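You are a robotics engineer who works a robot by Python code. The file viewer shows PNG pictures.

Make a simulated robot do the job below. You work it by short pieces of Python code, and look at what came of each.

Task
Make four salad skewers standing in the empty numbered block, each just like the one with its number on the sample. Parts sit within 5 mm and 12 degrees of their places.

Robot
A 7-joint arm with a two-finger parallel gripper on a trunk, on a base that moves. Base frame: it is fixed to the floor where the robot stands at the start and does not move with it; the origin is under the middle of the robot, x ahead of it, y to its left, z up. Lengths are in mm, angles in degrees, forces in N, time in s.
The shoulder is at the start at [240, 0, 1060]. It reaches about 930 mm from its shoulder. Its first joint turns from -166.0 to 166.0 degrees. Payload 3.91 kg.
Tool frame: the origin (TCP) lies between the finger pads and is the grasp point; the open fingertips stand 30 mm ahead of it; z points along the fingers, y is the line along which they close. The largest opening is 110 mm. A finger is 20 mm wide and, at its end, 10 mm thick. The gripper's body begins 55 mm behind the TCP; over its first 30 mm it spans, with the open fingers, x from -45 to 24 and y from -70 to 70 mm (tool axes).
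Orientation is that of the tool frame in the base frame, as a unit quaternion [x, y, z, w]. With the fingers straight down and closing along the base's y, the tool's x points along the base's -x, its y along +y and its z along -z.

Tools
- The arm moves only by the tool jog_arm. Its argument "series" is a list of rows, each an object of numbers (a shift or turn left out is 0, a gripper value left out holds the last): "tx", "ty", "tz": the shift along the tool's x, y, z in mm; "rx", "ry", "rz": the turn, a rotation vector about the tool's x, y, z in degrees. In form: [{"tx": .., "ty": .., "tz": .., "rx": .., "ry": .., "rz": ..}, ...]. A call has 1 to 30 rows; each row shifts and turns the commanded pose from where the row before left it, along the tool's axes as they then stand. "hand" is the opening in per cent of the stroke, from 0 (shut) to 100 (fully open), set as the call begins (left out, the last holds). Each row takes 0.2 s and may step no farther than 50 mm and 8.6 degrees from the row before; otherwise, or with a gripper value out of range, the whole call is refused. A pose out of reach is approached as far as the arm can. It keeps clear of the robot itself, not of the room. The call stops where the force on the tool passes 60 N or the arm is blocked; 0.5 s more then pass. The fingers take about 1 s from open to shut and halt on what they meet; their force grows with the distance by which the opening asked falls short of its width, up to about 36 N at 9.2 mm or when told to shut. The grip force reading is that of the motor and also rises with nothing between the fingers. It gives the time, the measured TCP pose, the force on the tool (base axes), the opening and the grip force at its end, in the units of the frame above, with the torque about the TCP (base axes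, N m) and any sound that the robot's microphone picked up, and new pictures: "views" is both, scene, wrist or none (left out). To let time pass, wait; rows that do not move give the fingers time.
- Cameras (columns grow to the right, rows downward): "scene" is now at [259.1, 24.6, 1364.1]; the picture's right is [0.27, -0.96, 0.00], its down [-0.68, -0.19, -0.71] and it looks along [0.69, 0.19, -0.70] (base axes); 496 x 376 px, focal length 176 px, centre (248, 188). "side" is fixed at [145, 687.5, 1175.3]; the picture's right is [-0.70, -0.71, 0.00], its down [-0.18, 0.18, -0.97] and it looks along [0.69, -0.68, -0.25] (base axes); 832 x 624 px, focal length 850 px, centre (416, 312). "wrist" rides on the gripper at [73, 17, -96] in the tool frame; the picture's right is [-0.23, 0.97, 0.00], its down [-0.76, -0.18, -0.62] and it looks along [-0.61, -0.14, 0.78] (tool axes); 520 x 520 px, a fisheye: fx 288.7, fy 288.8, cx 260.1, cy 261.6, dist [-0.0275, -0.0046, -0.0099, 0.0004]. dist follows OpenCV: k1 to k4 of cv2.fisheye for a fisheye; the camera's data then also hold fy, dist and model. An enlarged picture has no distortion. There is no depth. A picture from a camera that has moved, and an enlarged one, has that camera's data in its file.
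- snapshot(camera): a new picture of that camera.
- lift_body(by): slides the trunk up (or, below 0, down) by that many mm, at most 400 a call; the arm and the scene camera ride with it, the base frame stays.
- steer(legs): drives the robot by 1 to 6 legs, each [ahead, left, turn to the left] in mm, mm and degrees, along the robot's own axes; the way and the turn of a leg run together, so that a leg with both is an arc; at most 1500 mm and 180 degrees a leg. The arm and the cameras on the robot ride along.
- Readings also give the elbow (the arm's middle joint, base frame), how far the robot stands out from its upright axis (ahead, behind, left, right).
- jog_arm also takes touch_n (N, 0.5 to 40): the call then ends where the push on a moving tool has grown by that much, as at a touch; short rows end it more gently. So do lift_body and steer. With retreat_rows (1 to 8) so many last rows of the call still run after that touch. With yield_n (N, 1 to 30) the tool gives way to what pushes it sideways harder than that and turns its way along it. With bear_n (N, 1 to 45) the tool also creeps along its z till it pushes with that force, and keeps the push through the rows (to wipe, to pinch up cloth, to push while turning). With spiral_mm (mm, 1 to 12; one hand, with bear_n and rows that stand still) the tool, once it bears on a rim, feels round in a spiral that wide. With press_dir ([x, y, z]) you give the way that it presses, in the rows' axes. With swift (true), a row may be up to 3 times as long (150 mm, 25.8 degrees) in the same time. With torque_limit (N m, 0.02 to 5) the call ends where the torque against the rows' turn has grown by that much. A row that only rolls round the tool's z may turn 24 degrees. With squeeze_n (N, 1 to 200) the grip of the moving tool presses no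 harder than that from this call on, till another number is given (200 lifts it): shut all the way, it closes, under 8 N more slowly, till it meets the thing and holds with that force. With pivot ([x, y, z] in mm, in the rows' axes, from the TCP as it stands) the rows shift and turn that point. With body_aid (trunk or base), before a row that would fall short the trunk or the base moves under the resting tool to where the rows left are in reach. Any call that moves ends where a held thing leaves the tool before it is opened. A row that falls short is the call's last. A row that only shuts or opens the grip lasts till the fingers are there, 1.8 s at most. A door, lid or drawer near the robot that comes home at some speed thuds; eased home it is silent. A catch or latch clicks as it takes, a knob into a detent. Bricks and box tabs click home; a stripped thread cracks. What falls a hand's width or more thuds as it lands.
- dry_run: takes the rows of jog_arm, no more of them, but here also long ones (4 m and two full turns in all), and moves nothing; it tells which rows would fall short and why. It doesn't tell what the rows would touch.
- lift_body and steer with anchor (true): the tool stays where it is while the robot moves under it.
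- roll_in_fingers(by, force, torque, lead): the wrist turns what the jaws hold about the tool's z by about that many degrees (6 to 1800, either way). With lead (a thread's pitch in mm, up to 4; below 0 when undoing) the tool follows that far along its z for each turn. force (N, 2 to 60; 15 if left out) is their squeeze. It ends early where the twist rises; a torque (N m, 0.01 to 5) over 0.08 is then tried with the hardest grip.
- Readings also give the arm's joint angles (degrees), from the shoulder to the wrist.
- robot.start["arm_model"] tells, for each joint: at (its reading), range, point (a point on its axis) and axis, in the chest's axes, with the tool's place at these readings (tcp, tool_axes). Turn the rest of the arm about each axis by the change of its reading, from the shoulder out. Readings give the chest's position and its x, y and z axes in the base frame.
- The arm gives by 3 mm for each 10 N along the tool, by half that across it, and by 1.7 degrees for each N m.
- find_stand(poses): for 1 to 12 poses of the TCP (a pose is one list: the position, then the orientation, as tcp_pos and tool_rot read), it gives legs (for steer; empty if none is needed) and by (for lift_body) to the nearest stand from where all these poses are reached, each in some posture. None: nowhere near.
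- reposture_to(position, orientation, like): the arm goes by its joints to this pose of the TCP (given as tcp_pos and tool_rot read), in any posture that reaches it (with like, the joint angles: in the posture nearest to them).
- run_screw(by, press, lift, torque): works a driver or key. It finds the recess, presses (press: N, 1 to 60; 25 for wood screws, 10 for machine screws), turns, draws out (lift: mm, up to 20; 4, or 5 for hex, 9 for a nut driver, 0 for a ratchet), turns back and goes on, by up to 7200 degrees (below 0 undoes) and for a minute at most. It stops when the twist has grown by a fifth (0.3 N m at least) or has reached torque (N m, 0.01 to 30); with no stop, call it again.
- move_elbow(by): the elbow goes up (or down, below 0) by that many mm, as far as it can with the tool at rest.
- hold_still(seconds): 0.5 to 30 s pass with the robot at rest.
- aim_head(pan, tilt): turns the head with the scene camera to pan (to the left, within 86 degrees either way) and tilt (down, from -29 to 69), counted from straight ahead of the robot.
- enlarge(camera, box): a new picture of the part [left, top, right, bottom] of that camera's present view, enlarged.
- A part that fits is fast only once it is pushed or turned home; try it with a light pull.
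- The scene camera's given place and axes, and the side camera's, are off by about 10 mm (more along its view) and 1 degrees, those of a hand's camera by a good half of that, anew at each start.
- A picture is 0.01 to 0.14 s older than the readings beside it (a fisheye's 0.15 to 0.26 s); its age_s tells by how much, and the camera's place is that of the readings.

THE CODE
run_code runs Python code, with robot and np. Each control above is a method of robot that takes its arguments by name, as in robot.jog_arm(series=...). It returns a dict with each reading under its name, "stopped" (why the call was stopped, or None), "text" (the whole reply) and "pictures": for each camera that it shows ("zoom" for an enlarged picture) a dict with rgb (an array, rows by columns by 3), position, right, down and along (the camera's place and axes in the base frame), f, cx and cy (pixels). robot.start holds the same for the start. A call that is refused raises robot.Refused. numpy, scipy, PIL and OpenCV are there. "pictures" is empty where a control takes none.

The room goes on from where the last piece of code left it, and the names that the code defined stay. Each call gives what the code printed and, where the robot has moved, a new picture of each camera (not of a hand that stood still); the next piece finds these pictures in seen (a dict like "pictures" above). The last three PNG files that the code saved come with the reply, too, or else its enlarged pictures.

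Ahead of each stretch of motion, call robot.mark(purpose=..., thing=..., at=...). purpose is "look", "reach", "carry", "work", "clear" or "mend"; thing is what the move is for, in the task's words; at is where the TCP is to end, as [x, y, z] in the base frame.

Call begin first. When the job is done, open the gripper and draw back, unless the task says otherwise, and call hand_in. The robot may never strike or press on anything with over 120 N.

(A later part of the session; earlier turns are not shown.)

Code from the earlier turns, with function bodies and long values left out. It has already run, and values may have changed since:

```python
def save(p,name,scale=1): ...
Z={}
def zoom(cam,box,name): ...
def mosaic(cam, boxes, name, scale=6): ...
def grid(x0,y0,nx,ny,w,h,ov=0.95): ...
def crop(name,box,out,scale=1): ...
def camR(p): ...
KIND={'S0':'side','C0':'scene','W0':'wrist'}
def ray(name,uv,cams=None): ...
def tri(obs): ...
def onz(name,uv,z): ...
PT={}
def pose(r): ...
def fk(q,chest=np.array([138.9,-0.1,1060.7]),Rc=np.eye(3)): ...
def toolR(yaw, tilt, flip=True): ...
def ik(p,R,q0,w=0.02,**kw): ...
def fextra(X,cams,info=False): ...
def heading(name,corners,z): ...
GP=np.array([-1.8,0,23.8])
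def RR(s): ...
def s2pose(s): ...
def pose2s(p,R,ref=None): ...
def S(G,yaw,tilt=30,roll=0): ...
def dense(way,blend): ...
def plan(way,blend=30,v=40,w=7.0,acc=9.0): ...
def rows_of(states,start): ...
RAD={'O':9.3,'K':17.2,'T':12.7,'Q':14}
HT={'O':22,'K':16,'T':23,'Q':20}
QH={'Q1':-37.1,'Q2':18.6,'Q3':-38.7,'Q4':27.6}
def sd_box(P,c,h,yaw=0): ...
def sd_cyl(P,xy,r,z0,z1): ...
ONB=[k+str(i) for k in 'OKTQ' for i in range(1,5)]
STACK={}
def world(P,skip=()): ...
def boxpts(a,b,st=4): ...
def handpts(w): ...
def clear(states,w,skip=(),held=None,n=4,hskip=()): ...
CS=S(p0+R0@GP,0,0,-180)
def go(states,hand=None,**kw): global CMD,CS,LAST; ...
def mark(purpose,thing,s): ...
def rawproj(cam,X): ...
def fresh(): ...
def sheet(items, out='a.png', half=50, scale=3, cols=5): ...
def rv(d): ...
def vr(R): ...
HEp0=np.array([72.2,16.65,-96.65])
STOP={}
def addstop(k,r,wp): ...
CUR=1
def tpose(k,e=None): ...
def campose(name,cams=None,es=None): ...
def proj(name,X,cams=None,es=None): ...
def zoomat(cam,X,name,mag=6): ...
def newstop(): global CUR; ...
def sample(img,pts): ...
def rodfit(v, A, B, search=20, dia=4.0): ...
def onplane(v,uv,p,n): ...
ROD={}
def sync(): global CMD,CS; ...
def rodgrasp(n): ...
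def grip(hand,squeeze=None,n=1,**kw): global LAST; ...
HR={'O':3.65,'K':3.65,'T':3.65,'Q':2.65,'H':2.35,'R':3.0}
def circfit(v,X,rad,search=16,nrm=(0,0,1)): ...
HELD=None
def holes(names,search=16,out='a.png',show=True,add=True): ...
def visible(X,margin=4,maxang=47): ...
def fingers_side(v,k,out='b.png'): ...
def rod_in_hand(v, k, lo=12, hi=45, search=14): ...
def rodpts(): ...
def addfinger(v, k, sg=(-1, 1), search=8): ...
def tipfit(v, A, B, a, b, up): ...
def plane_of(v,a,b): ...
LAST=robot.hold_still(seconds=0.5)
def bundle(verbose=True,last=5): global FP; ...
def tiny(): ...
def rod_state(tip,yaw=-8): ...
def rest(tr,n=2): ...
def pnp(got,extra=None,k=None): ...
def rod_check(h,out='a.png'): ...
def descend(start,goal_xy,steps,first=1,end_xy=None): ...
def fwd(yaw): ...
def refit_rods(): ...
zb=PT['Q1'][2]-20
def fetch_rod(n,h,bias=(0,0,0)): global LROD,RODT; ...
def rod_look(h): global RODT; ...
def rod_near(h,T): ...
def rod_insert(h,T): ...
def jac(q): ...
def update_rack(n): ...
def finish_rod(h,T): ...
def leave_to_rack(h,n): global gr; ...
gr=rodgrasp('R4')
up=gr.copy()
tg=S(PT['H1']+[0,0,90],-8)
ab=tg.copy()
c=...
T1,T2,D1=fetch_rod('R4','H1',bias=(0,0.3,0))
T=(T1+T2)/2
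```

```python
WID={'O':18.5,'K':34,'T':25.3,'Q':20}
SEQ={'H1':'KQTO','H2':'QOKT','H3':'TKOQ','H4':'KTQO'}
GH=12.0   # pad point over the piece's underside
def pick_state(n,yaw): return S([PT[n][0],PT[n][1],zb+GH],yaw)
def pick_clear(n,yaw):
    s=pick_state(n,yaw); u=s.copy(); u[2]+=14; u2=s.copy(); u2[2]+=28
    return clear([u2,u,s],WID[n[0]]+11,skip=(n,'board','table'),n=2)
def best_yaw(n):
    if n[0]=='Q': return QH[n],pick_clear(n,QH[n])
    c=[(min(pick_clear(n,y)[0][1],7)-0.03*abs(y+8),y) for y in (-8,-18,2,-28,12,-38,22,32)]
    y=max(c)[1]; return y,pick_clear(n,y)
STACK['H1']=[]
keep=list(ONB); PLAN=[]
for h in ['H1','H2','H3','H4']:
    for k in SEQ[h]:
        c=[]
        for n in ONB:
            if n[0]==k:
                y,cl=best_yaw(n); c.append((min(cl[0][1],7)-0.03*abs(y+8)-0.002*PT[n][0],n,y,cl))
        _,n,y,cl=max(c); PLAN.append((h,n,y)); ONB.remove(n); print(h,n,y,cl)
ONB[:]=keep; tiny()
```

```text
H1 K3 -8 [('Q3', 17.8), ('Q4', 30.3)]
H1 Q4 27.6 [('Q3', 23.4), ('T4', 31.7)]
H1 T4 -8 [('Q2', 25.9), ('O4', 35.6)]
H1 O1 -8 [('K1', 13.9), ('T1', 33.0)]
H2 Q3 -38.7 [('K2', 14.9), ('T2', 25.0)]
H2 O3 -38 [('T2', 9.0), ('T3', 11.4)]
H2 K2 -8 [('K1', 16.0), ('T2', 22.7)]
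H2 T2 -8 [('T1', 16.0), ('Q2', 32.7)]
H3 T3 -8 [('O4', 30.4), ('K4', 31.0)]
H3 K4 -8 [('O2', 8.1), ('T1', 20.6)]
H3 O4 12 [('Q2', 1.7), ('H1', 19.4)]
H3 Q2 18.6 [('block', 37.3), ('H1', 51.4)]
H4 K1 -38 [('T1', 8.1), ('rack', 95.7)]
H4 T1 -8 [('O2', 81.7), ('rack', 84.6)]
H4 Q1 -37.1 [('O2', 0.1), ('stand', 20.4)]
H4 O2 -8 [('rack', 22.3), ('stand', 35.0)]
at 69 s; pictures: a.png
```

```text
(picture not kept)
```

```python
keep=list(ONB); qn=np.array(LAST['joint angles'])
for y in (-70,-60,-50,-40): 
    q,e=ik(*s2pose(pick_state('O4',y)),qn); print('O4',y,pick_clear('O4',y),q.round(0),round(e,1))
print('Q2',pick_clear('Q2',18.6),pick_clear('Q2',-71.4))
PLAN=[]
for h,l in dict(H1=['K3','Q4','T4','O4'],H2=['Q2','O3','K2','T2'],H3=['T3','K4','O2','Q1'],H4=['K1','T1','Q3','O1']).items():
    for n in l:
        y,cl=best_yaw(n); q,e=ik(*s2pose(pick_state(n,y)),qn); PLAN.append([h,n,y]); ONB.remove(n); print(h,n,y,cl,q.round(0),round(e,1))
ONB[:]=keep; tiny()
```

```text
O4 -70 [('Q2', 10.3), ('T4', 22.2)] [  14.   96.  -98.   95. -100.  107.  149.] 0.0
O4 -60 [('Q2', 6.8), ('T4', 26.3)] [  16.   96.  -98.  100. -103.  105.  142.] 0.0
O4 -50 [('Q2', 3.8), ('T4', 29.8)] [  18.   97.  -98.  104. -107.  102.  135.] 0.0
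O4 -40 [('Q2', 1.6), ('T3', 30.4)] [  20.   97.  -98.  108. -110.   99.  127.] 0.0
Q2 [('O4', 1.6), ('T4', 19.1)] [('T4', 7.4), ('O4', 14.2)]
H1 K3 -8 [('Q3', 17.8), ('Q4', 30.3)] [  -1.   95.  -98.   99. -114.   91.  109.] 0.0
H1 Q4 27.6 [('Q3', 23.4), ('T4', 31.7)] [  22.   97.  -97.  121. -117.   72.   78.] 0.0
H1 T4 -8 [('Q2', 25.9), ('O4', 35.6)] [  24.   98.  -98.  123. -116.   89.  110.] 0.0
H1 O4 12 [('Q2', 1.7), ('H1', 19.4)] [  36.   98.  -98.  122. -117.   72.   80.] 0.0
H2 Q2 18.6 [('T3', 33.0), ('O3', 36.9)] [  32.   97.  -97.  119. -117.   70.   75.] 0.0
H2 O3 -38 [('T2', 9.0), ('T3', 11.4)] [   8.   95.  -98.   90. -111.   97.  120.] 0.0
H2 K2 -8 [('Q3', 8.1), ('K1', 16.0)] [   1.   95.  -98.   91. -115.   87.  101.] 0.0
H2 T2 -8 [('T1', 16.0), ('Q3', 19.0)] [  11.   96.  -98.  100. -115.   85.   99.] 0.0
H3 T3 -8 [('K4', 31.0), ('stand', 39.4)] [  23.   96.  -98.  104. -116.   81.   93.] 0.0
H3 K4 -8 [('O2', 8.1), ('T1', 20.6)] [  12.   95.  -98.   86. -115.   79.   87.] 0.0
H3 O2 -18 [('Q1', 1.0), ('rack', 18.7)] [  13.   95.  -98.   83. -115.   82.   91.] 0.0
H3 Q1 -37.1 [('stand', 20.4), ('rack', 21.3)] [  13.   95.  -98.   81. -113.   90.  106.] 0.0
H4 K1 -38 [('T1', 8.1), ('O1', 9.7)] [ -13.   92.  -97.   63. -112.   97.  113.] 0.0
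H4 T1 -8 [('Q3', 38.6), ('O1', 39.2)] [   4.   95.  -98.   86. -115.   83.   93.] 0.0
H4 Q3 -38.7 [('O1', 117.1), ('rack', 164.3)] [  -1.   95.  -98.   92. -108.  102.  129.] 0.0
H4 O1 -8 [('rack', 61.1), ('wall', 110.6)] [  -9.   92.  -97.   63. -114.   80.   84.] 0.0
at 69 s; pictures: a.png
```

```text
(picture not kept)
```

```python
for p_ in PLAN:
    if p_[1]=='O4': p_[2]=-60
keep=list(ONB); ONB[:]=['O2','Q1','K1','T1','Q3','O1']
for y in (-70,-60,-50): print('O2',y,pick_clear('O2',y),ik(*s2pose(pick_state('O2',y)),qn)[0].round(0))
ONB[:]=keep
ZT=PT['H1'][2]+105
for h in ['H1','H2','H3','H4']: PT['t'+h]=PT[h]+[0,0,105]
def side_rod(h,lo=84,search=22):
    v='s%dt%s'%(CUR,h); t=PT['t'+h]; zoomat('side',t-[0,0,35],v); D=(t-PT[h])/105
    a,b,dia,q=rodfit(v,PT[h]+D*lo,PT[h]+D*101,search); return v,a,b,dia,q
def tip_look(hs,search=40):
    it=[]
    for h in hs:
        t=PT['t'+h]
        if not visible(t,2): continue
        v='w%dt%s'%(CUR,h); zoomat('wrist',t,v); u0=proj(v,t); u,r,q=circfit(v,t,0.9,search); X=onz(v,u,t[2])
        print('tip',h,'lean',(X-PT[h])[:2],'moved',(X-t)[:2],round(r,2),round(q,1)); PT['t'+h]=X; it.append((v,u,[u0,u],h))
    return it
back=CS.copy(); back[:3]+=-fwd(CS[3])*42+[0,0,42]
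mark('clear','skewer',back)
grip(45); newstop()
g_=holes(ONB,show=False,add=False); pnp(g_); sync()
it=tip_look(['H1','H2','H3','H4'],60); sheet(it,half=70,scale=2)
```

```text
O2 -70 [('Q1', 6.4), ('rack', 11.9)] [  -5.   91.  -97.   51. -109.  103.  124.]
O2 -60 [('Q1', 3.2), ('rack', 11.4)] [  -1.   92.  -97.   59. -110.  100.  119.]
O2 -50 [('Q1', -0.0), ('rack', 11.9)] [   3.   93.  -98.   66. -112.   96.  113.]
t 69.7 grip stop None G [711.83  93.04 906.48] F [-1.0, 0.0, 1.7] w 45.0 0.1 []
{'O3': ([-1.1, 3.0], np.float64(3.73), np.float64(5.7)), 'O4': ([-3.4, 3.0], np.float64(3.76), np.float64(5.3)), 'K4': ([-0.5, 2.6], np.float64(3.67), np.float64(8.8)), 'T2': ([-1.0, 3.0], np.float64(3.72), np.float64(6.7)), 'T3': ([-2.1, 3.3], np.float64(3.71), np.float64(6.7)), 'T4': ([-2.9, 3.3], np.float64(3.74), np.float64(8.7)), 'Q1': ([-0.9, 3.6], np.float64(2.71), np.float64(10.8)), 'Q2': ([-2.1, 2.9], np.float64(2.75), np.float64(9.5)), 'Q3': ([-0.4, 1.7], np.float64(2.67), np.float64(11.4))}
pnp true-tool [ 1.55 -0.91 -0.32 -0.07 -0.04 -0.02] true-cmd [0.04 0.76 1.32] [-0.24 -0.    0.05] res {'O3': [-0.2, -0.3], 'O4': [0.4, 0.9], 'K4': [-0.2, -0.4], 'T2': [0.1, -0.7], 'T3': [0.4, -0.1], 'T4': [0.6, -0.4], 'Q1': [-0.4, -0.5], 'Q2': [-0.1, 0.4], 'Q3': [-0.4, 0.1]}
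tip H1 lean [ 0.86 -0.25] moved [ 0.86 -0.25] 0.84 8.3
tip H2 lean [ 4.45 -2.46] moved [ 4.45 -2.46] 0.79 11.2
at 70 s; pictures: scene, wrist, side, a.png
```

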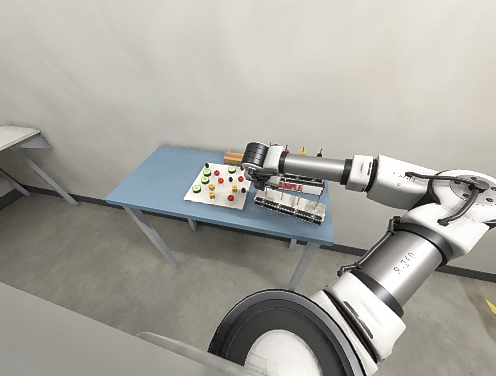

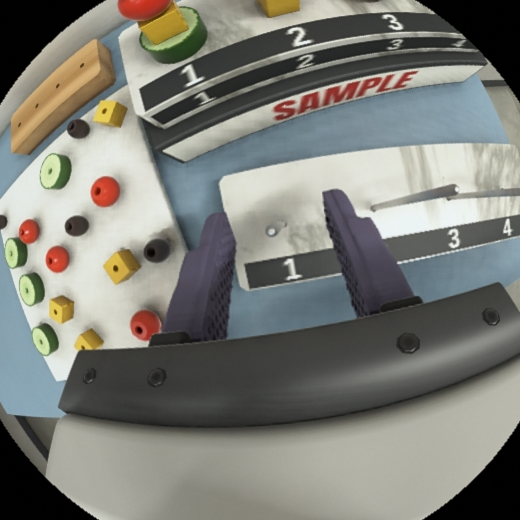

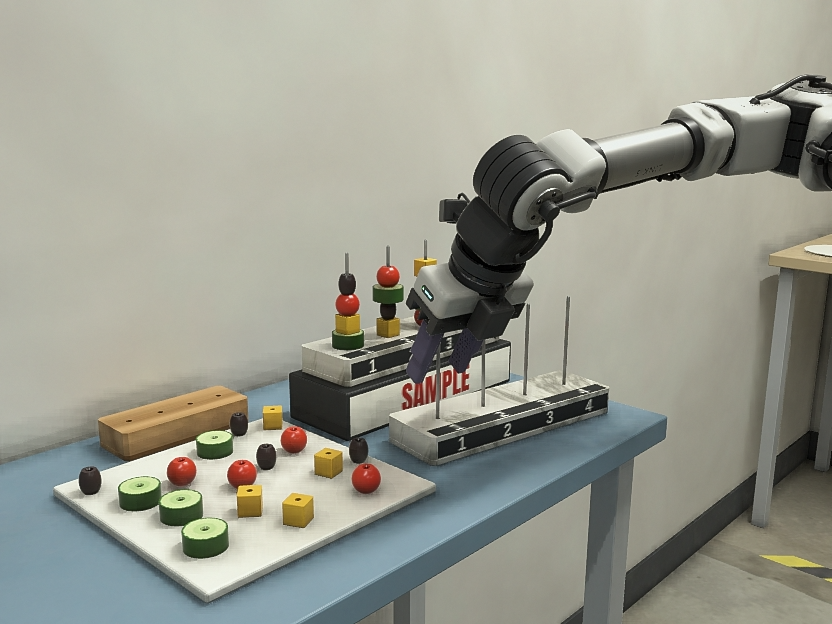

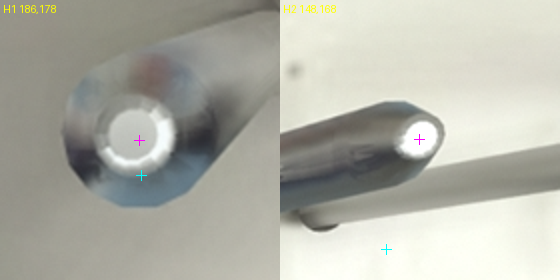

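```python
LAST=robot.hold_still(seconds=0.5); newstop()
g_=holes(['O3','K4','T3','T4','Q2'],show=False,add=False); pnp(g_); sync()
it=tip_look(['H1','H2'],70)
for h in ['H2','H3','H4']:
    v,a,b,dia,q=side_rod(h,10,26); t=PT['t'+h]; e=tipfit(v,t,None,a,b,1)
    c,d=ray(v,e); n=np.array([d[0],d[1],0]); X=onplane(v,e,t,n); print(h,'side tip',X-PT[h],'resid',X-t,round(dia,1),round(q,1))
    if h=='H2': print('tri',tri({v:e,it[1][0]:it[1][1]})-PT[h])
    it.append((v,e,[proj(v,t),e],h))
sheet(it,half=60,scale=2)
```

```text
{'O3': ([-0.5, 3.2], np.float64(3.72), np.float64(5.5)), 'K4': ([-0.1, 2.7], np.float64(3.69), np.float64(8.8)), 'T3': ([-1.6, 3.5], np.float64(3.71), np.float64(6.7)), 'T4': ([-2.3, 3.3], np.float64(3.74), np.float64(8.5)), 'Q2': ([-1.4, 3.0], np.float64(2.75), np.float64(9.8))}
pnp true-tool [ 1.69 -0.76 -0.39 -0.07 -0.04 -0.01] true-cmd [ 0.13  0.14 -0.07] [-0.    0.01  0.02] res {'O3': [-0.4, -0.4], 'K4': [-0.4, -0.6], 'T3': [0.4, -0.2], 'T4': [0.7, -0.0], 'Q2': [-0.1, 0.6]}
tip H1 lean [ 0.96 -0.14] moved [0.1  0.11] 0.84 8.3
tip H2 lean [ 4.57 -2.27] moved [0.12 0.18] 0.78 11.2
H2 side tip [  4.64  -2.21 106.69] resid [0.07 0.06 1.69] 4.0 5.5
tri [  4.49  -1.54 106.65]
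H3 side tip [  0.3    0.24 105.28] resid [0.3  0.24 0.28] 4.0 8.4
H4 side tip [  0.     0.   105.24] resid [0.   0.   0.24] 3.9 8.3
at 70 s; pictures: scene, wrist, side, a.png
```

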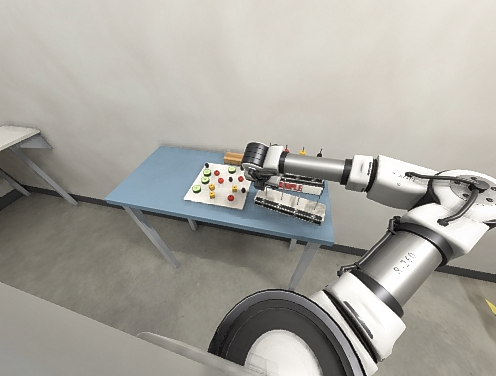

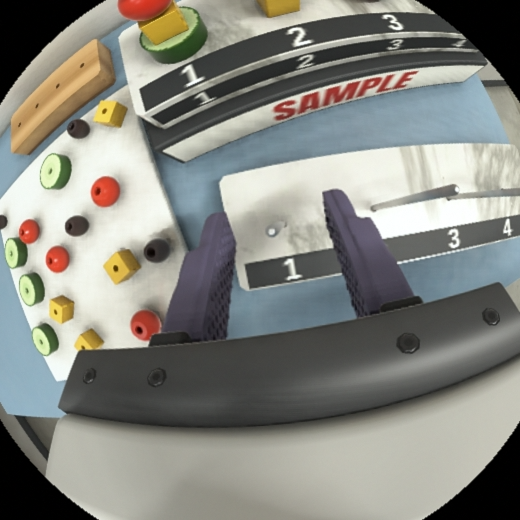

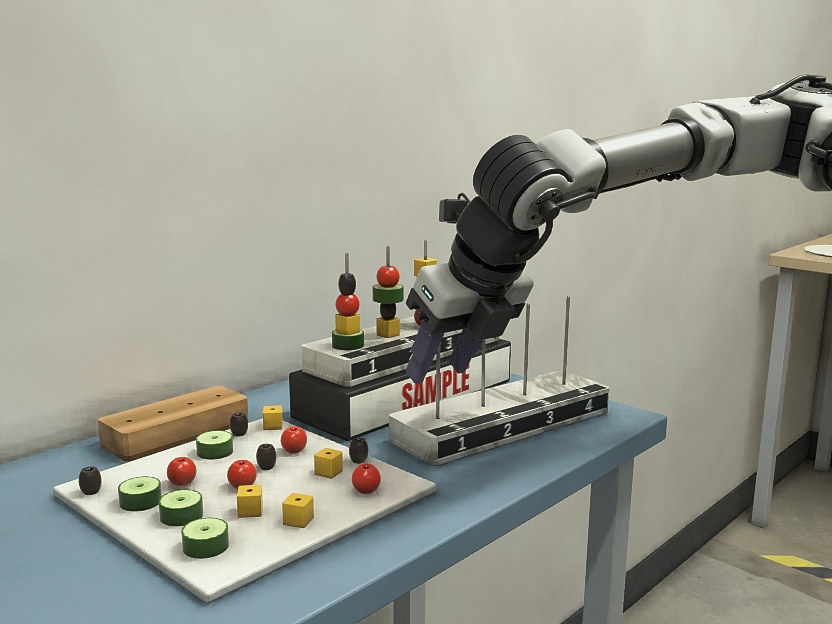

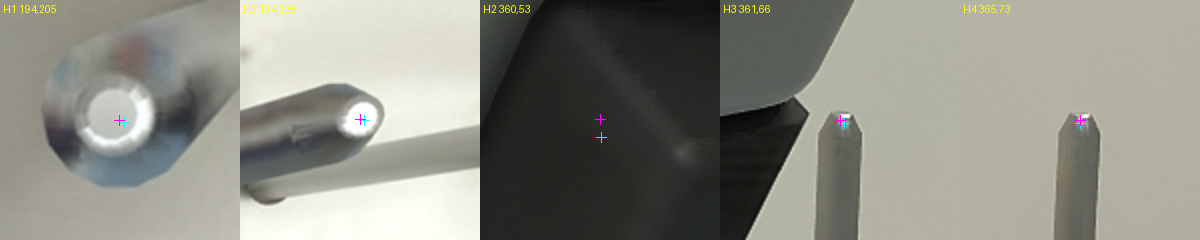

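```python
for p_ in PLAN:
    if p_[1]=='O2': p_[2]=-70
for h in ['H1','H2','H3','H4']: PT['t'+h][2]=PT[h][2]+106
OPEN=11
def reach(i):
    h,n,yaw=PLAN[i]; w=max(STOP[CUR]['w'],WID[n[0]]+OPEN)
    back=CS.copy(); back[:3]+=-fwd(CS[3])*42+[0,0,36]
    gr=pick_state(n,yaw); hov=gr.copy(); hov[2]+=27; ab=hov.copy(); ab[2]+=30
    via=S(PT['H1']-fwd(-8)*50+fwd(82)*45,-8+(yaw+8)*0.15); via[2]=(back[2]+ab[2])/2+10
    way=[CS,back]+([via] if CS[1]<60 or gr[0]>760 else [])+([S([765,max(gr[1],235),ab[2]+15],yaw*0.8)] if gr[0]>800 and gr[1]<260 else [])+[ab,hov]
    tr=plan(way,blend=[24]+[70]*(len(way)-4)+[28],v=42,acc=9)
    own=[k for k in STACK if np.linalg.norm(PT[k][:2]-CS[:2])<10]
    c=clear(tr,w,n=3,skip=own); c2=clear(tr[3:],w,n=1); print(len(tr),c,c2); assert c[0][1]>4 and c2[0][1]>2.5
    mark('reach',NAME[n[0]],gr)
    go(rest(tr[1:]),hand=w); newstop()
    g_=holes([x for x in ONB+['R1','R2','R3','R4'] if x!=n and np.linalg.norm(PT[x]-PT[n])<110][:5],show=False,add=False); 
    g_={k:v for k,v in g_.items() if v[3]>5 and abs(v[2]/HR[k[0]]-1)<0.08}; pnp(g_); sync()
    v='w%d%s'%(CUR,n); zoomat('wrist',PT[n],v,4); u0=proj(v,PT[n]); u,r,q=circfit(v,PT[n],HR[n[0]],25); X=onz(v,u,PT[n][2])
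    print('piece',n,X-PT[n],round(r,2),round(q,1)); sheet([(v,u0,[u0,u],n)],half=150,scale=1)
    if np.linalg.norm(X-PT[n])<2.5 and abs(r/HR[n[0]]-1)<0.1: PT[n]=X; return True
NAME={'K':'cucumber slice','Q':'cheese cube','T':'tomato','O':'olive'}
_holes=holes
def holes(names,search=16,out='a.png',show=True,add=True):
    import io,contextlib
    with contextlib.redirect_stdout(io.StringIO()): return _holes(names,search,out,show,add)
reach(0)
```

```text
17 [('K3', 14.7), ('H2', 22.0), ('Q3', 26.4)] [('K3', 14.7)]
t 73.9 n 18 stop None G [685.73 383.84 868.08] err [-1.19 -0.02 -0.26] [-0.17  0.05  0.24] F [0.6, -0.6, -0.9] w 45.0 0.0 elb [596.8, 44.1, 1125.1] 
pnp true-tool [ 0.37 -0.68 -0.33 -0.   -0.12 -0.06] true-cmd [-0.83 -0.69 -0.59] [-0.17 -0.08  0.18] res {'K1': [0.8, -1.5], 'K2': [0.1, -0.4], 'T2': [-0.2, -0.2], 'Q3': [-0.7, 1.1]}
piece K3 [-0.05 -0.07  0.  ] 3.78 4.9
at 74 s; pictures: scene, wrist, side, a.png
```

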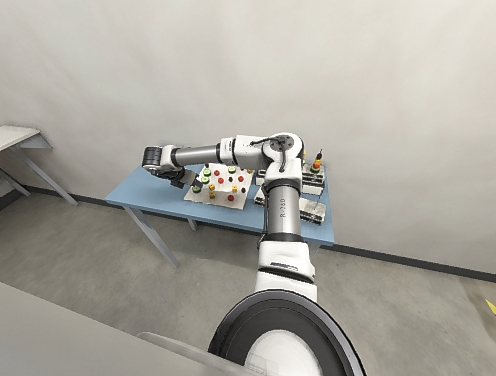

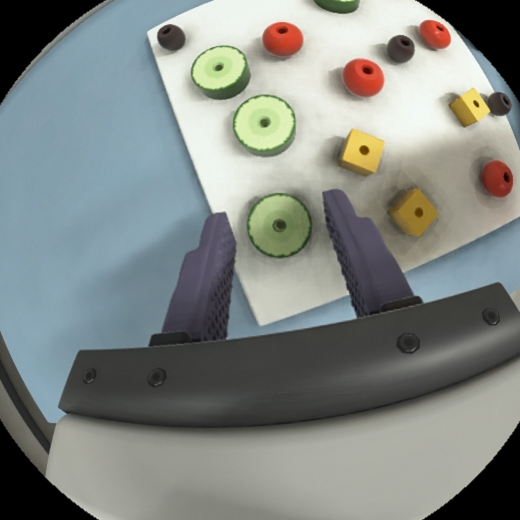

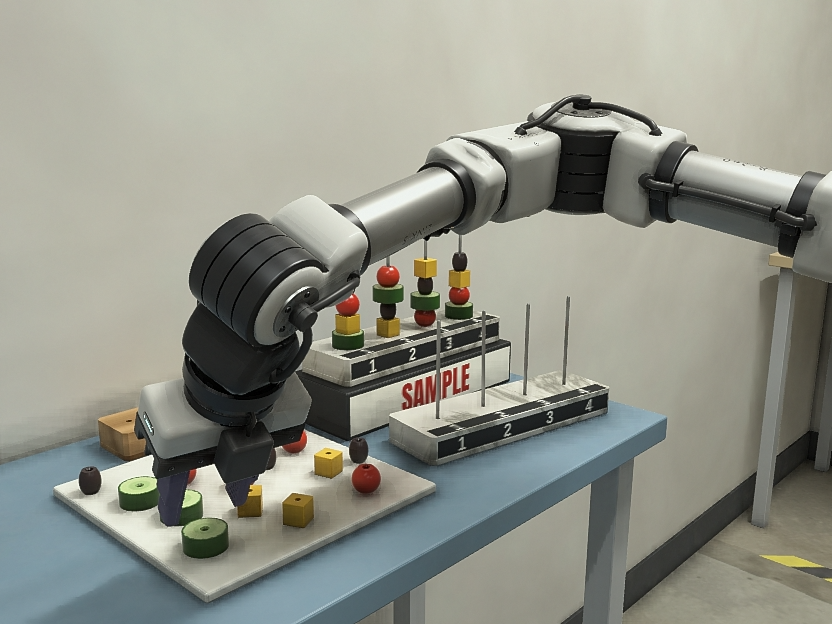

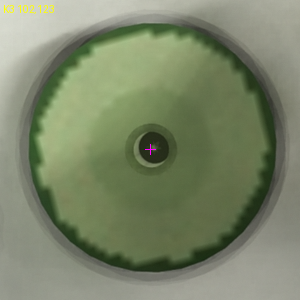

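```python
def inhand(n,search=30,tag='h'):
    global PIECE
    p,R=tpose(CUR); top,ax=PIECE; X=p+R@top; v='w%d%s'%(CUR,tag); zoomat('wrist',X,v,4); u0=proj(v,X)
    u,r,q=circfit(v,X,HR[n[0]],search,nrm=R@ax); X2=onplane(v,u,X,R@ax); PIECE=(R.T@(X2-p),ax)
    print('in hand',PIECE[0],'shift',X2-X,round(r,2),round(q,1)); return (v,u0,[u0,u],n)
def pick(i):
    global PIECE,HELD
    h,n,yaw=PLAN[i]; gr=pick_state(n,yaw); w=WID[n[0]]+OPEN
    go(plan([CS,gr],v=10,acc=4.5)[1:],hand=w); r=grip(0,10); newstop(); sync(); ONB.remove(n); HELD=n
    g_=holes([x for x in ONB+['R1','R2','R3','R4'] if np.linalg.norm(PT[x]-PT[n])<110][:5],show=False,add=False)
    g_={k:v for k,v in g_.items() if v[3]>5 and abs(v[2]/HR[k[0]]-1)<0.08}; pnp(g_); sync()
    p,R=tpose(CUR); PIECE=(R.T@(PT[n]-p),R.T@np.array([0,0,1.])); it=[inhand(n)]
    print('G over board',CS[2]-zb)
    v='s%dh'%CUR; c=p+R@(PIECE[0]-PIECE[1]*HT[n[0]]/2); zoomat('side',c,v); it.append((v,proj(v,c),[proj(v,p+R@PIECE[0])],'side'))
    return it
it=pick(0); sheet(it,half=170,scale=1)
```

```text
t 75.3 n 5 stop None G [685.88 384.44 840.46] err [-0.94  0.65 -0.86] [ 0.12  0.14 -0.4 ] F [-0.1, 0.2, -0.4] w 45.0 0.0 elb [592.7, 43.7, 1110.6] 
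t 76.5 grip stop None G [685.98 384.34 840.36] F [0.7, 0.2, 0.8] w 35.8 8.1 []
pnp true-tool [ 0.6   0.21  0.56  0.07 -0.04 -0.01] true-cmd [-0.24  0.77 -0.4 ] [ 0.19  0.1  -0.41] res {'K1': [-0.0, -1.9], 'K2': [0.3, -0.5], 'Q3': [-0.4, 1.0], 'Q4': [0.1, 0.3]}
in hand [ 0.76 -0.06 20.2 ] shift [0.14 0.74 0.  ] 3.78 5.5
G over board 11.5735065564038
at 77 s; pictures: scene, wrist, side, a.png
```

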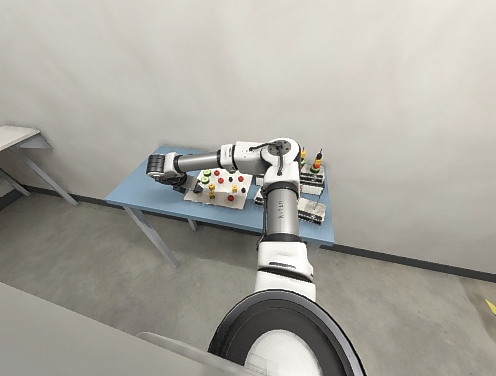

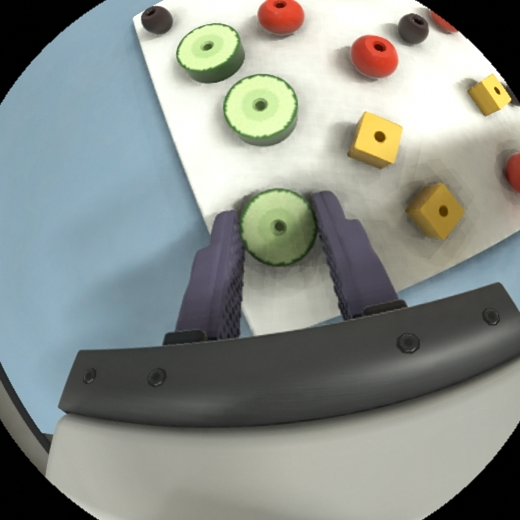

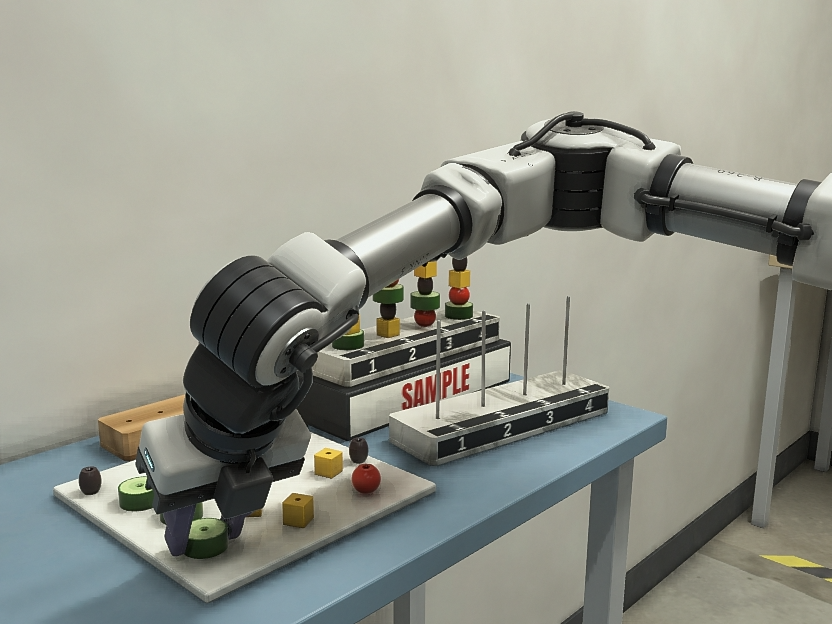

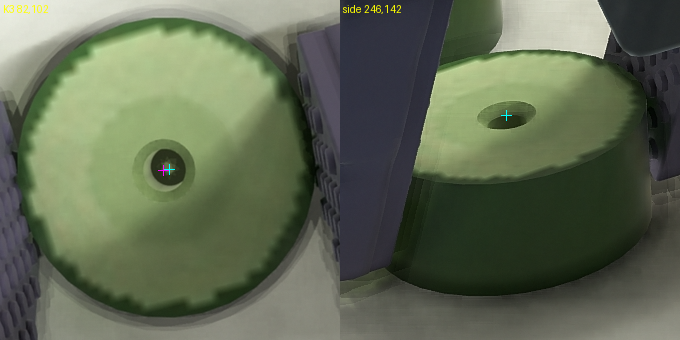

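```python
WID.update(K=36,O=19,T=26); RAD.update(K=18,O=9.5,T=13)
def piece_state(bottom,n,yaw=-7.5):
    top,ax=PIECE; tilt=np.degrees(np.arctan2(ax[0],-ax[2])); R=toolR(yaw,tilt); p=np.array(bottom)-R@(top-ax*HT[n[0]])
    return S(p+R@GP,yaw,tilt)
def piecepts(n):
    top,ax=PIECE; e1=np.array([0,1.,0]); e2=np.cross(ax,e1); a=np.linspace(0,2*np.pi,20)
    ring=np.vstack([r*RAD[n[0]]*(np.outer(np.cos(a),e1)+np.outer(np.sin(a),e2)) for r in (0,0.3,0.65,1)])
    return np.vstack([top+ring,top-ax*HT[n[0]]+ring])
def carry(i):
    h,n,yaw=PLAN[i]; tg=piece_state(PT['t'+h]+[0,0,7.5],n); ab=tg.copy(); ab[2]+=16
    up=CS.copy(); up[2]=ab[2]+2; way=[CS,up]
    if CS[0]>770: way.append(S([735,max(190,min(CS[1]-15,250)),ab[2]+2],(CS[3]*0.4+tg[3]*0.6)))
    way+=[ab,tg]; d1=np.linalg.norm(way[2][:2]-CS[:2])
    if len(way)==4: up[:2]+=(ab-CS)[:2]*0.0
    tr=plan(way,blend=[118]+[70]*(len(way)-4)+[15],v=42,acc=9)
    c=clear(tr[2:],STOP[CUR]['w'],held=piecepts(n),n=4,hskip=('board','table')); print(len(tr),c); assert c[0][1]>4
    mark('carry',NAME[n[0]],piece_state(PT[h]+[0,0,sum(HT[k[0]] for k in STACK[h])],n))
    go(rest(tr[1:])); return over_look(i)
def over_look(i):
    h,n,yaw=PLAN[i]; newstop()
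    near=sorted(ONB,key=lambda x:np.linalg.norm(PT[x]-PT[h]))[:6]
    g_=holes(near+['R1','R2','R3','R4'],show=False,add=False); g_={k:v for k,v in g_.items() if v[3]>5 and abs(v[2]/HR[k[0]]-1)<0.08}
    pnp(g_); sync(); it=[inhand(n,12)]
    p,R=tpose(CUR); top=p+R@PIECE[0]; bot=top-R@PIECE[1]*HT[n[0]]; t=PT['t'+h]
    v='s%do'%CUR; zoomat('side',t+[0,0,-5],v); D=(t-PT[h])/106; lo=sum(HT[k[0]] for k in STACK[h])+6
    a,b,dia,q=rodfit(v,PT[h]+D*max(lo,55),PT[h]+D*102,24); c,d=ray(v,b); f=np.array([d[0],d[1],0]); f/=np.linalg.norm(f); lat=np.array([f[1],-f[0],0])
    A=onplane(v,a,t,f); B=onplane(v,b,t,f); ts=B+(B-A)*(t[2]-B[2])/(B[2]-A[2])
    u,r,qq=circfit(v,top,HR[n[0]],7); ps=onplane(v,u,top,f)
    print('side: tip lateral',round((ts-t)@lat,2),round(dia,1),round(q,1),'piece lateral',round((ps-top)@lat,2),'dz',round(ps[2]-top[2],2),round(r,2),round(qq,1))
    off=bot-t; print('piece-tip',off,'lean',(t-PT[h])[:2])
    it.append((v,proj(v,t+[0,0,10]),[proj(v,t),proj(v,ts),proj(v,top),u],'side'))
    it+=[]; sheet(it,half=170,scale=1)
    return dict(off=off,lat=lat,tl=(ts-t)@lat,pl=(ps-top)@lat,tq=(dia,q),pq=(r,qq))
M=carry(0)
```

```text
18 [('held-H1', 7.5), ('H1', 18.0), ('board', 19.2), ('Q3', 23.1)]
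t 80.4 n 19 stop None G [714.19  91.75 977.07] err [0.33 0.1  0.6 ] [-0.21  0.03 -0.15] F [-0.6, -0.3, -1.2] w 35.8 8.6 elb [496.7, -239.8, 1160.2] 
pnp true-tool [ 0.22  0.34 -0.08  0.11  0.03  0.08] true-cmd [0.55 0.44 0.51] [-0.1   0.06 -0.07] res {'O4': [0.1, 0.3], 'Q2': [-0.4, 0.1], 'T4': [0.5, -0.4], 'T3': [-0.3, -0.6], 'Q1': [-0.5, -0.3], 'O3': [-0.5, -0.1], 'R4': [0.5, 2.5]}
in hand [ 0.73 -0.04 20.19] shift [-0.03 -0.01  0.  ] 3.8 6.0
side: tip lateral 0.23 4.1 7.7 piece lateral 0.06 dz -0.34 3.66 8.5
piece-tip [0.48 0.37 8.  ] lean [ 0.96 -0.14]
at 80 s; pictures: scene, wrist, side, a.png
```

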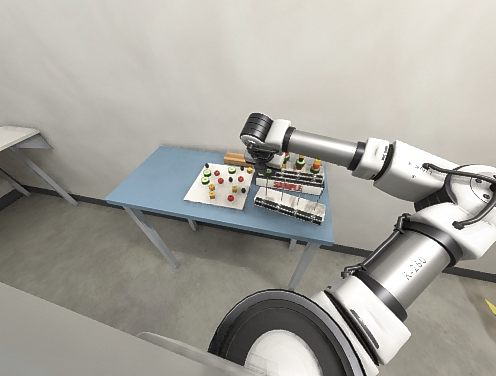

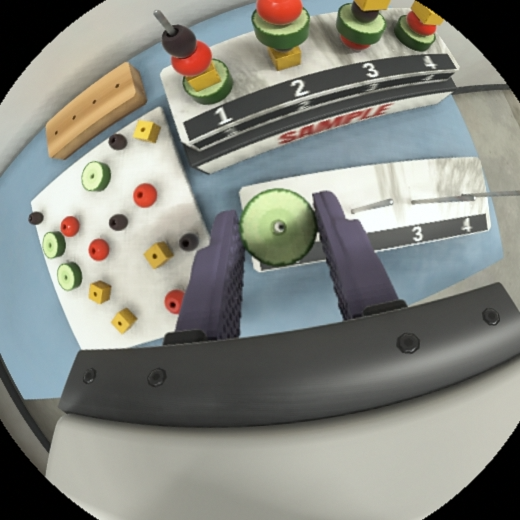

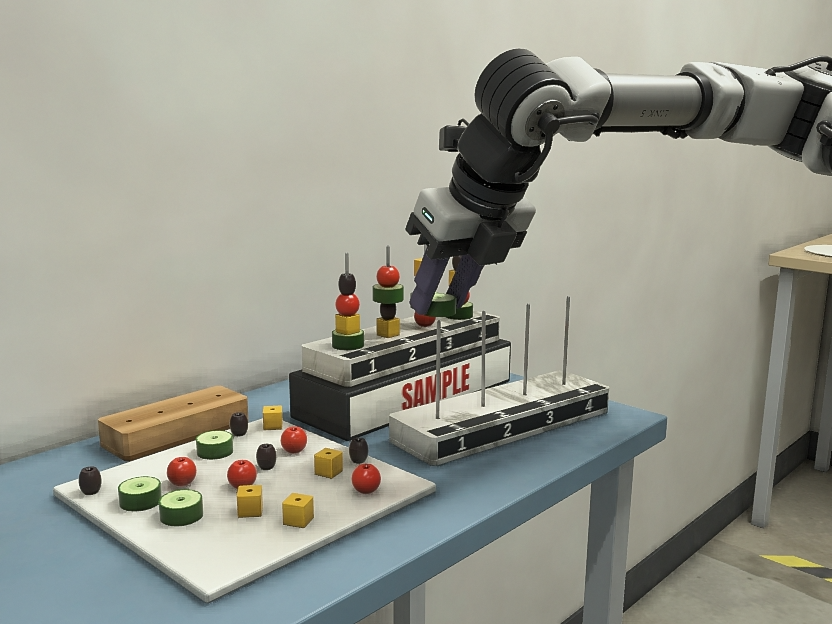

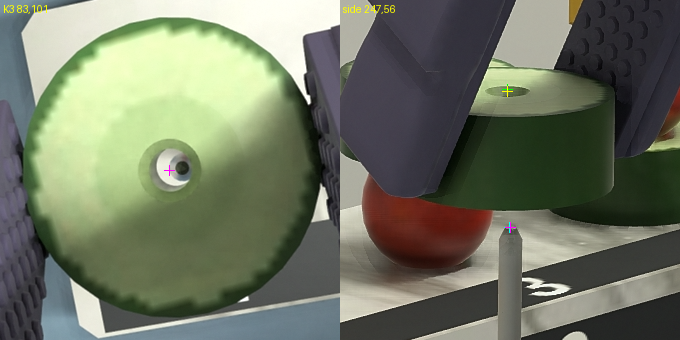

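```python
def thread(i,M,touch=4,over=1.5):
    h,n,yaw=PLAN[i]; off=M['off'].copy()
    if abs(M['tq'][0]-4)<0.5: off-=M['lat']*M['tl']*0.8
    if abs(M['pq'][0]/HR[n[0]]-1)<0.12 and abs(M['pl'])<0.9: off+=M['lat']*M['pl']*0.6
    seat=PT[h][2]+sum(HT[k[0]] for k in STACK[h]); tot=off[2]+PT['t'+h][2]-seat+over; z0=CS[2]-(tot-over)
    head=[1.5,2.5,2.5,2.5,3,4]; tail=[4,3,2,1.5,1.2,1.2]; mid=tot-sum(head)-sum(tail); k=int(np.ceil(mid/10))
    steps=head+[mid/k]*k+tail; goal=CS[:2]-off[:2]; end=goal+(PT[h]-PT['t'+h])[:2]*(1-0.5*(seat-PT[h][2])/106)
    out=[]; s=CS.copy(); z=0
    for j,dz in enumerate(steps):
        z+=dz; s=CS.copy(); s[2]-=z; f=min(1,(j+1)/2); g=np.clip((z-off[2]-8)/(tot-off[2]-14),0,1)
        s[:2]=CS[:2]+(goal+(end-goal)*g-CS[:2])*f; out.append(s)
    r=go(out,touch_n=touch); p,R=pose(r); gap=(p+R@GP)[2]-z0; print('gap to seat',round(gap,1)); return gap
gap=thread(0,M)
newstop(); p,R=tpose(CUR); zoomat('side',p+R@GP+[0,0,15],'st'); save(Z['st'],'a.png',0.6)
```

```text
t 86.6 n 21 stop None G [713.59  91.45 863.47] err [ 0.73 -0.28  1.99] [-0.22 -0.01 -0.08] F [0.0, -0.2, -1.0] w 35.8 9.0 elb [507.7, -236.0, 1110.3] 
gap to seat 0.5
at 87 s; pictures: scene, wrist, side, a.png
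```

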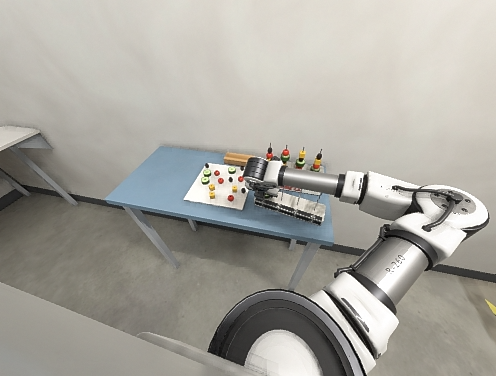

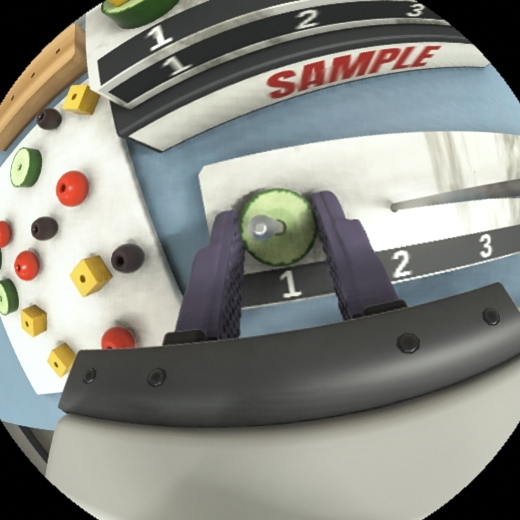

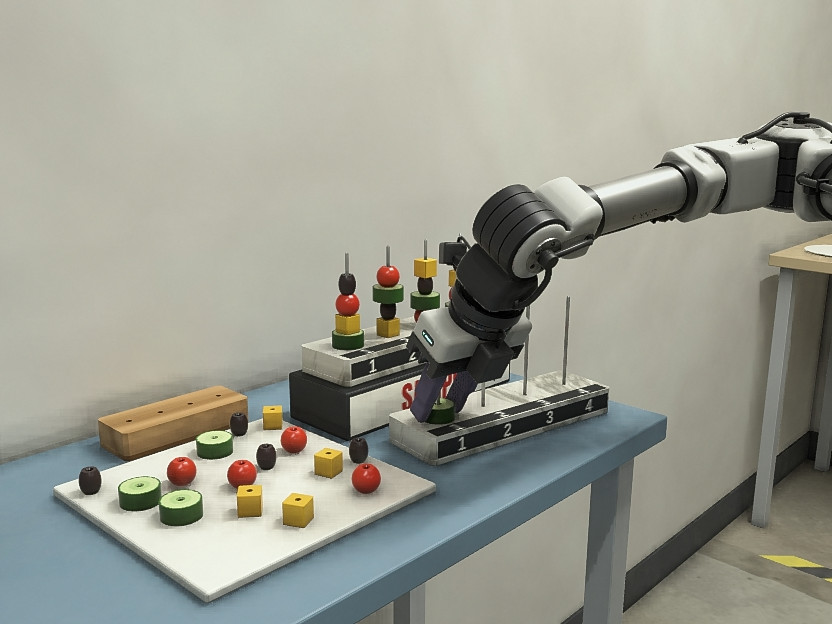

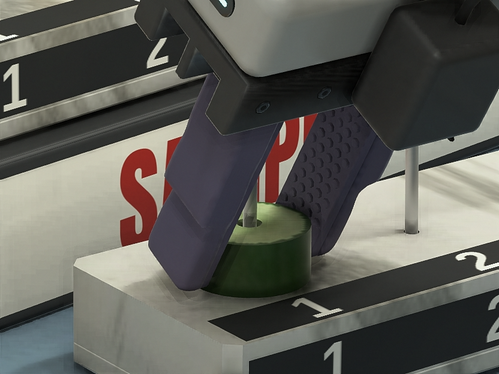

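```python
def tip_look(hs):
    it=[]
    for h in hs:
        t=PT['t'+h]; n0=PT[h]+[0,0,106]
        if not visible(n0,2,42): continue
        c,_=campose('_t') if KIND.get('_t')=='wrist' else (tpose(CUR)[0]+tpose(CUR)[1]@HEp0,0)
        dist=np.linalg.norm(n0-(tpose(CUR)[0]+tpose(CUR)[1]@HEp0)); mag=float(np.clip(dist/18,2.2,6))
        v='w%dt%s'%(CUR,h); zoomat('wrist',n0,v,mag); s=int(5.6*Z[v]['f']/dist); u0=proj(v,t)
        u,r,q=circfit(v,n0,0.88,min(s,100)); X=onz(v,u,t[2])
        print('tip',h,'lean',(X-PT[h])[:2],'moved',(X-t)[:2],round(r,2),round(q,1)); PT['t'+h]=X; it.append((v,u,[u0,u],h))
    return it
def release(i):
    global HELD
    h,n,yaw=PLAN[i]; back=CS.copy(); back[:3]+=-fwd(CS[3])*42+[0,0,36]
    mark('clear',NAME[n[0]],back)
    grip(WID[n[0]]+10); HELD=None; STACK[h].append(n); newstop()
    near=sorted(ONB,key=lambda x:np.linalg.norm(PT[x]-PT[h]))[:6]
    g_=holes(near,show=False,add=False); g_={k:v for k,v in g_.items() if v[3]>5 and abs(v[2]/HR[k[0]]-1)<0.08}
    pnp(g_); sync(); k=int(h[1]); it=tip_look([h]+(['H%d'%(k+1)] if k<4 else []))
    p,R=tpose(CUR); v='s%de'%CUR; c=PT[h]+[0,0,sum(HT[k[0]] for k in STACK[h])-HT[n[0]]/2]; zoomat('side',c,v,4)
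    return it+[(v,proj(v,c),[],'side')]
it=release(0); sheet(it,'b.png',half=100,scale=1); reach(1)
```

```text
t 87.1 grip stop None G [713.46  91.55 863.44] F [-1.5, 1.0, 0.7] w 46.4 0.2 []
pnp true-tool [ 0.04 -0.25 -0.27  0.01 -0.03 -0.08] true-cmd [ 0.67 -0.62  1.72] [-0.04  0.09  0.59] res {'O4': [0.3, 0.4], 'Q2': [-0.1, 0.1], 'T3': [0.3, -0.2], 'O3': [-0.1, -0.5]}
tip H1 lean [ 3.02 -4.37] moved [ 2.07 -4.23] 0.87 7.9
15 [('block', 2.4), ('H2', 12.2), ('Q4', 16.3)] [('Q4', 16.3)]
Traceback (most recent call last):
  File "code51", line 23, in <module>
    it=release(0); sheet(it,'b.png',half=100,scale=1); reach(1)
                                                       ~~~~~^^^
  File "code47", line 14, in reach
    c=clear(tr,w,n=3,skip=own); c2=clear(tr[3:],w,n=1); print(len(tr),c,c2); assert c[0][1]>4 and c2[0][1]>2.5
                                                                                    ^^^^^^^^^^^^^^^^^^^^^^^^^^
AssertionError
at 87 s; pictures: scene, wrist, side, b.png
```

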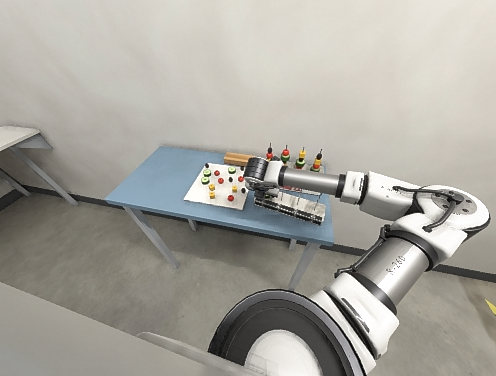

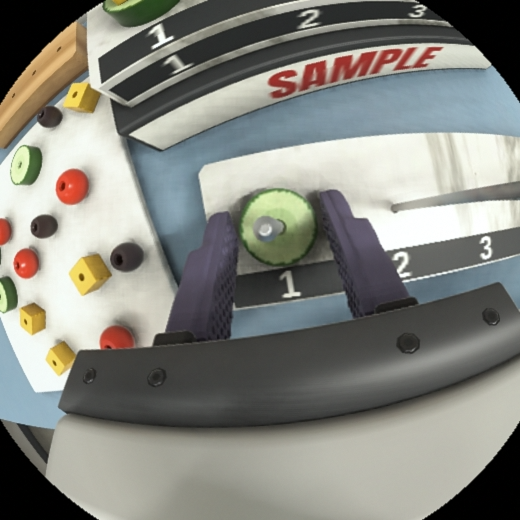

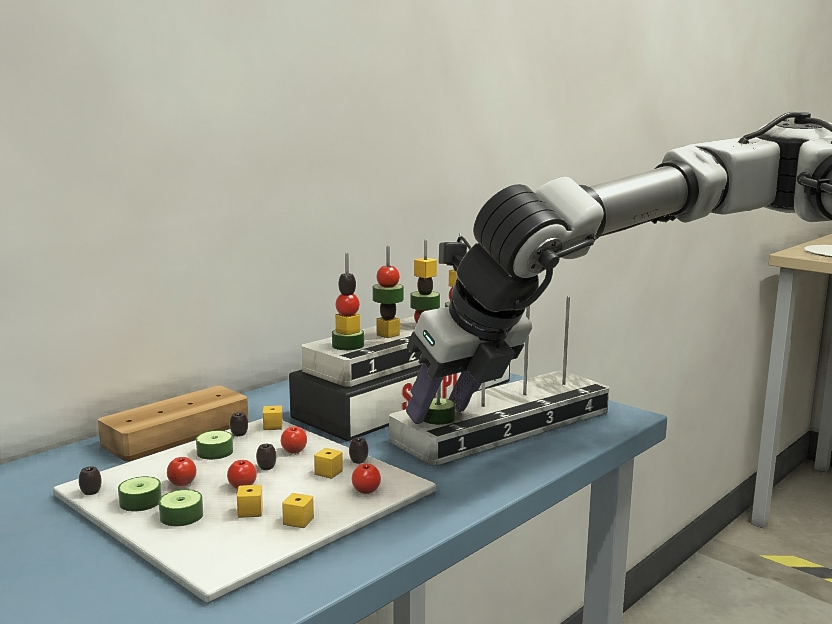

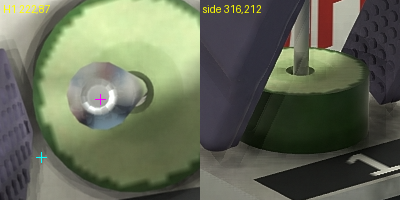

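```python
def reach(i):
    h,n,yaw=PLAN[i]; w=max(STOP[CUR]['w'],WID[n[0]]+OPEN)
    back=CS.copy(); back[:3]+=-fwd(CS[3])*42+[0,0,36]
    gr=pick_state(n,yaw); hov=gr.copy(); hov[2]+=27; ab=hov.copy(); ab[2]+=30
    via=S(PT['H1']-fwd(-8)*50+fwd(82)*45,-8+(yaw+8)*0.15); via[2]=(back[2]+ab[2])/2+10
    way=[CS,back]+([via] if CS[1]<60 or gr[0]>715 else [])+([S([765,max(gr[1],235),ab[2]+15],yaw*0.8)] if gr[0]>800 and gr[1]<260 else [])+[ab,hov]
    tr=plan(way,blend=[24]+[70]*(len(way)-4)+[28],v=42,acc=9)
    own=[k for k in STACK if np.linalg.norm(PT[k][:2]-CS[:2])<10]
    c=clear(tr,w,n=3,skip=own+['block']); c2=clear(tr[3:],w,n=1); print(len(tr),c,c2); assert c[0][1]>4 and c2[0][1]>2.5
    mark('reach',NAME[n[0]],gr)
    go(rest(tr[1:]),hand=w); newstop()
    g_=holes([x for x in ONB+['R1','R2','R3','R4'] if x!=n and np.linalg.norm(PT[x]-PT[n])<110][:5],show=False,add=False); 
    g_={k:v for k,v in g_.items() if v[3]>5 and abs(v[2]/HR[k[0]]-1)<0.08}; pnp(g_); sync()
    v='w%d%s'%(CUR,n); zoomat('wrist',PT[n],v,4); u0=proj(v,PT[n]); u,r,q=circfit(v,PT[n],HR[n[0]],25); X=onz(v,u,PT[n][2])
    print('piece',n,X-PT[n],round(r,2),round(q,1)); it=[(v,u0,[u0,u],n)]
    ok=np.linalg.norm(X-PT[n])<2.0 and abs(r/HR[n[0]]-1)<0.1
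    if ok: PT[n]=X
    else: sheet(it,half=150,scale=1)
    return ok
def thread(i,M,touch=4,over=1.5):
    h,n,yaw=PLAN[i]; off=M['off'].copy()
    if abs(M['tq'][0]-4)<0.5: off-=M['lat']*M['tl']*0.8
    if abs(M['pq'][0]/HR[n[0]]-1)<0.12 and abs(M['pl'])<0.9: off+=M['lat']*M['pl']*0.6
    seat=PT[h][2]+sum(HT[k[0]] for k in STACK[h]); tot=off[2]+PT['t'+h][2]-seat+over; z0=CS[2]-(tot-over)
    head=[1.5,2.5,2.5,2.5,3,4]; tail=[4,3,2,1.5,1.2,1.2]; mid=tot-sum(head)-sum(tail); k=int(np.ceil(mid/10))
    steps=head+[mid/k]*k+tail; goal=CS[:2]-off[:2]; end=CS[:2]-M['off'][:2]+(PT[h]-PT['t'+h])[:2]
    out=[]; z=0
    for j,dz in enumerate(steps):
        z+=dz; s=CS.copy(); s[2]-=z; f=min(1,(j+1)/2); g=np.clip((z-off[2]-8)/(tot-off[2]-14),0,1)
        s[:2]=CS[:2]+(goal+(end-goal)*g-CS[:2])*f; out.append(s)
    r=go(out,touch_n=touch); p,R=pose(r); gap=(p+R@GP)[2]-z0; print('gap to seat',round(gap,1)); return gap
if reach(1):
    it=pick(1); sheet(it,'b.png',half=150,scale=1)
```

```text
15 [('H2', 12.2), ('Q4', 16.3), ('board', 29.5)] [('Q4', 16.3)]
t 90.4 n 16 stop None G [669.46 306.37 865.18] err [-0.27  0.9  -3.16] [ 0.11  0.1  -0.38] F [0.0, 0.0, 0.2] w 46.4 0.0 elb [585.3, -104.1, 1100.1] 
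pnp true-tool [ 1.26  0.4   0.25  0.06 -0.01 -0.03] true-cmd [ 0.99  1.3  -2.91] [ 0.17  0.09 -0.42] res {'K2': [0.7, -0.2], 'T2': [0.5, -0.4], 'T4': [0.1, -0.6], 'Q2': [-0.4, -0.1], 'Q3': [-0.5, 0.7]}
piece Q4 [ 0.09 -0.06  0.  ] 2.75 6.9
t 91.9 n 5 stop None G [670.4  305.63 841.73] err [0.43 0.26 0.34] [-0.1  -0.33 -0.11] F [-0.5, -0.7, 0.7] w 32.2 0.0 elb [583.5, -102.9, 1085.7] 
t 93.0 grip stop None G [670.3  305.83 841.63] F [-0.4, 0.5, 1.0] w 19.3 8.9 []
pnp true-tool [-0.35 -1.18  0.14 -0.    0.03  0.02] true-cmd [-0.01 -0.72  0.38] [-0.11 -0.3  -0.09] res {'K2': [0.6, -0.5], 'T2': [0.7, -0.5], 'T4': [0.3, -0.3], 'Q2': [-0.2, 0.1], 'Q3': [-0.8, 0.7]}
in hand [ 2.26 -0.02 17.39] shift [ 0.33 -0.6   0.  ] 2.77 7.5
G over board 12.418156643792258
at 93 s; pictures: scene, wrist, side, b.png
```

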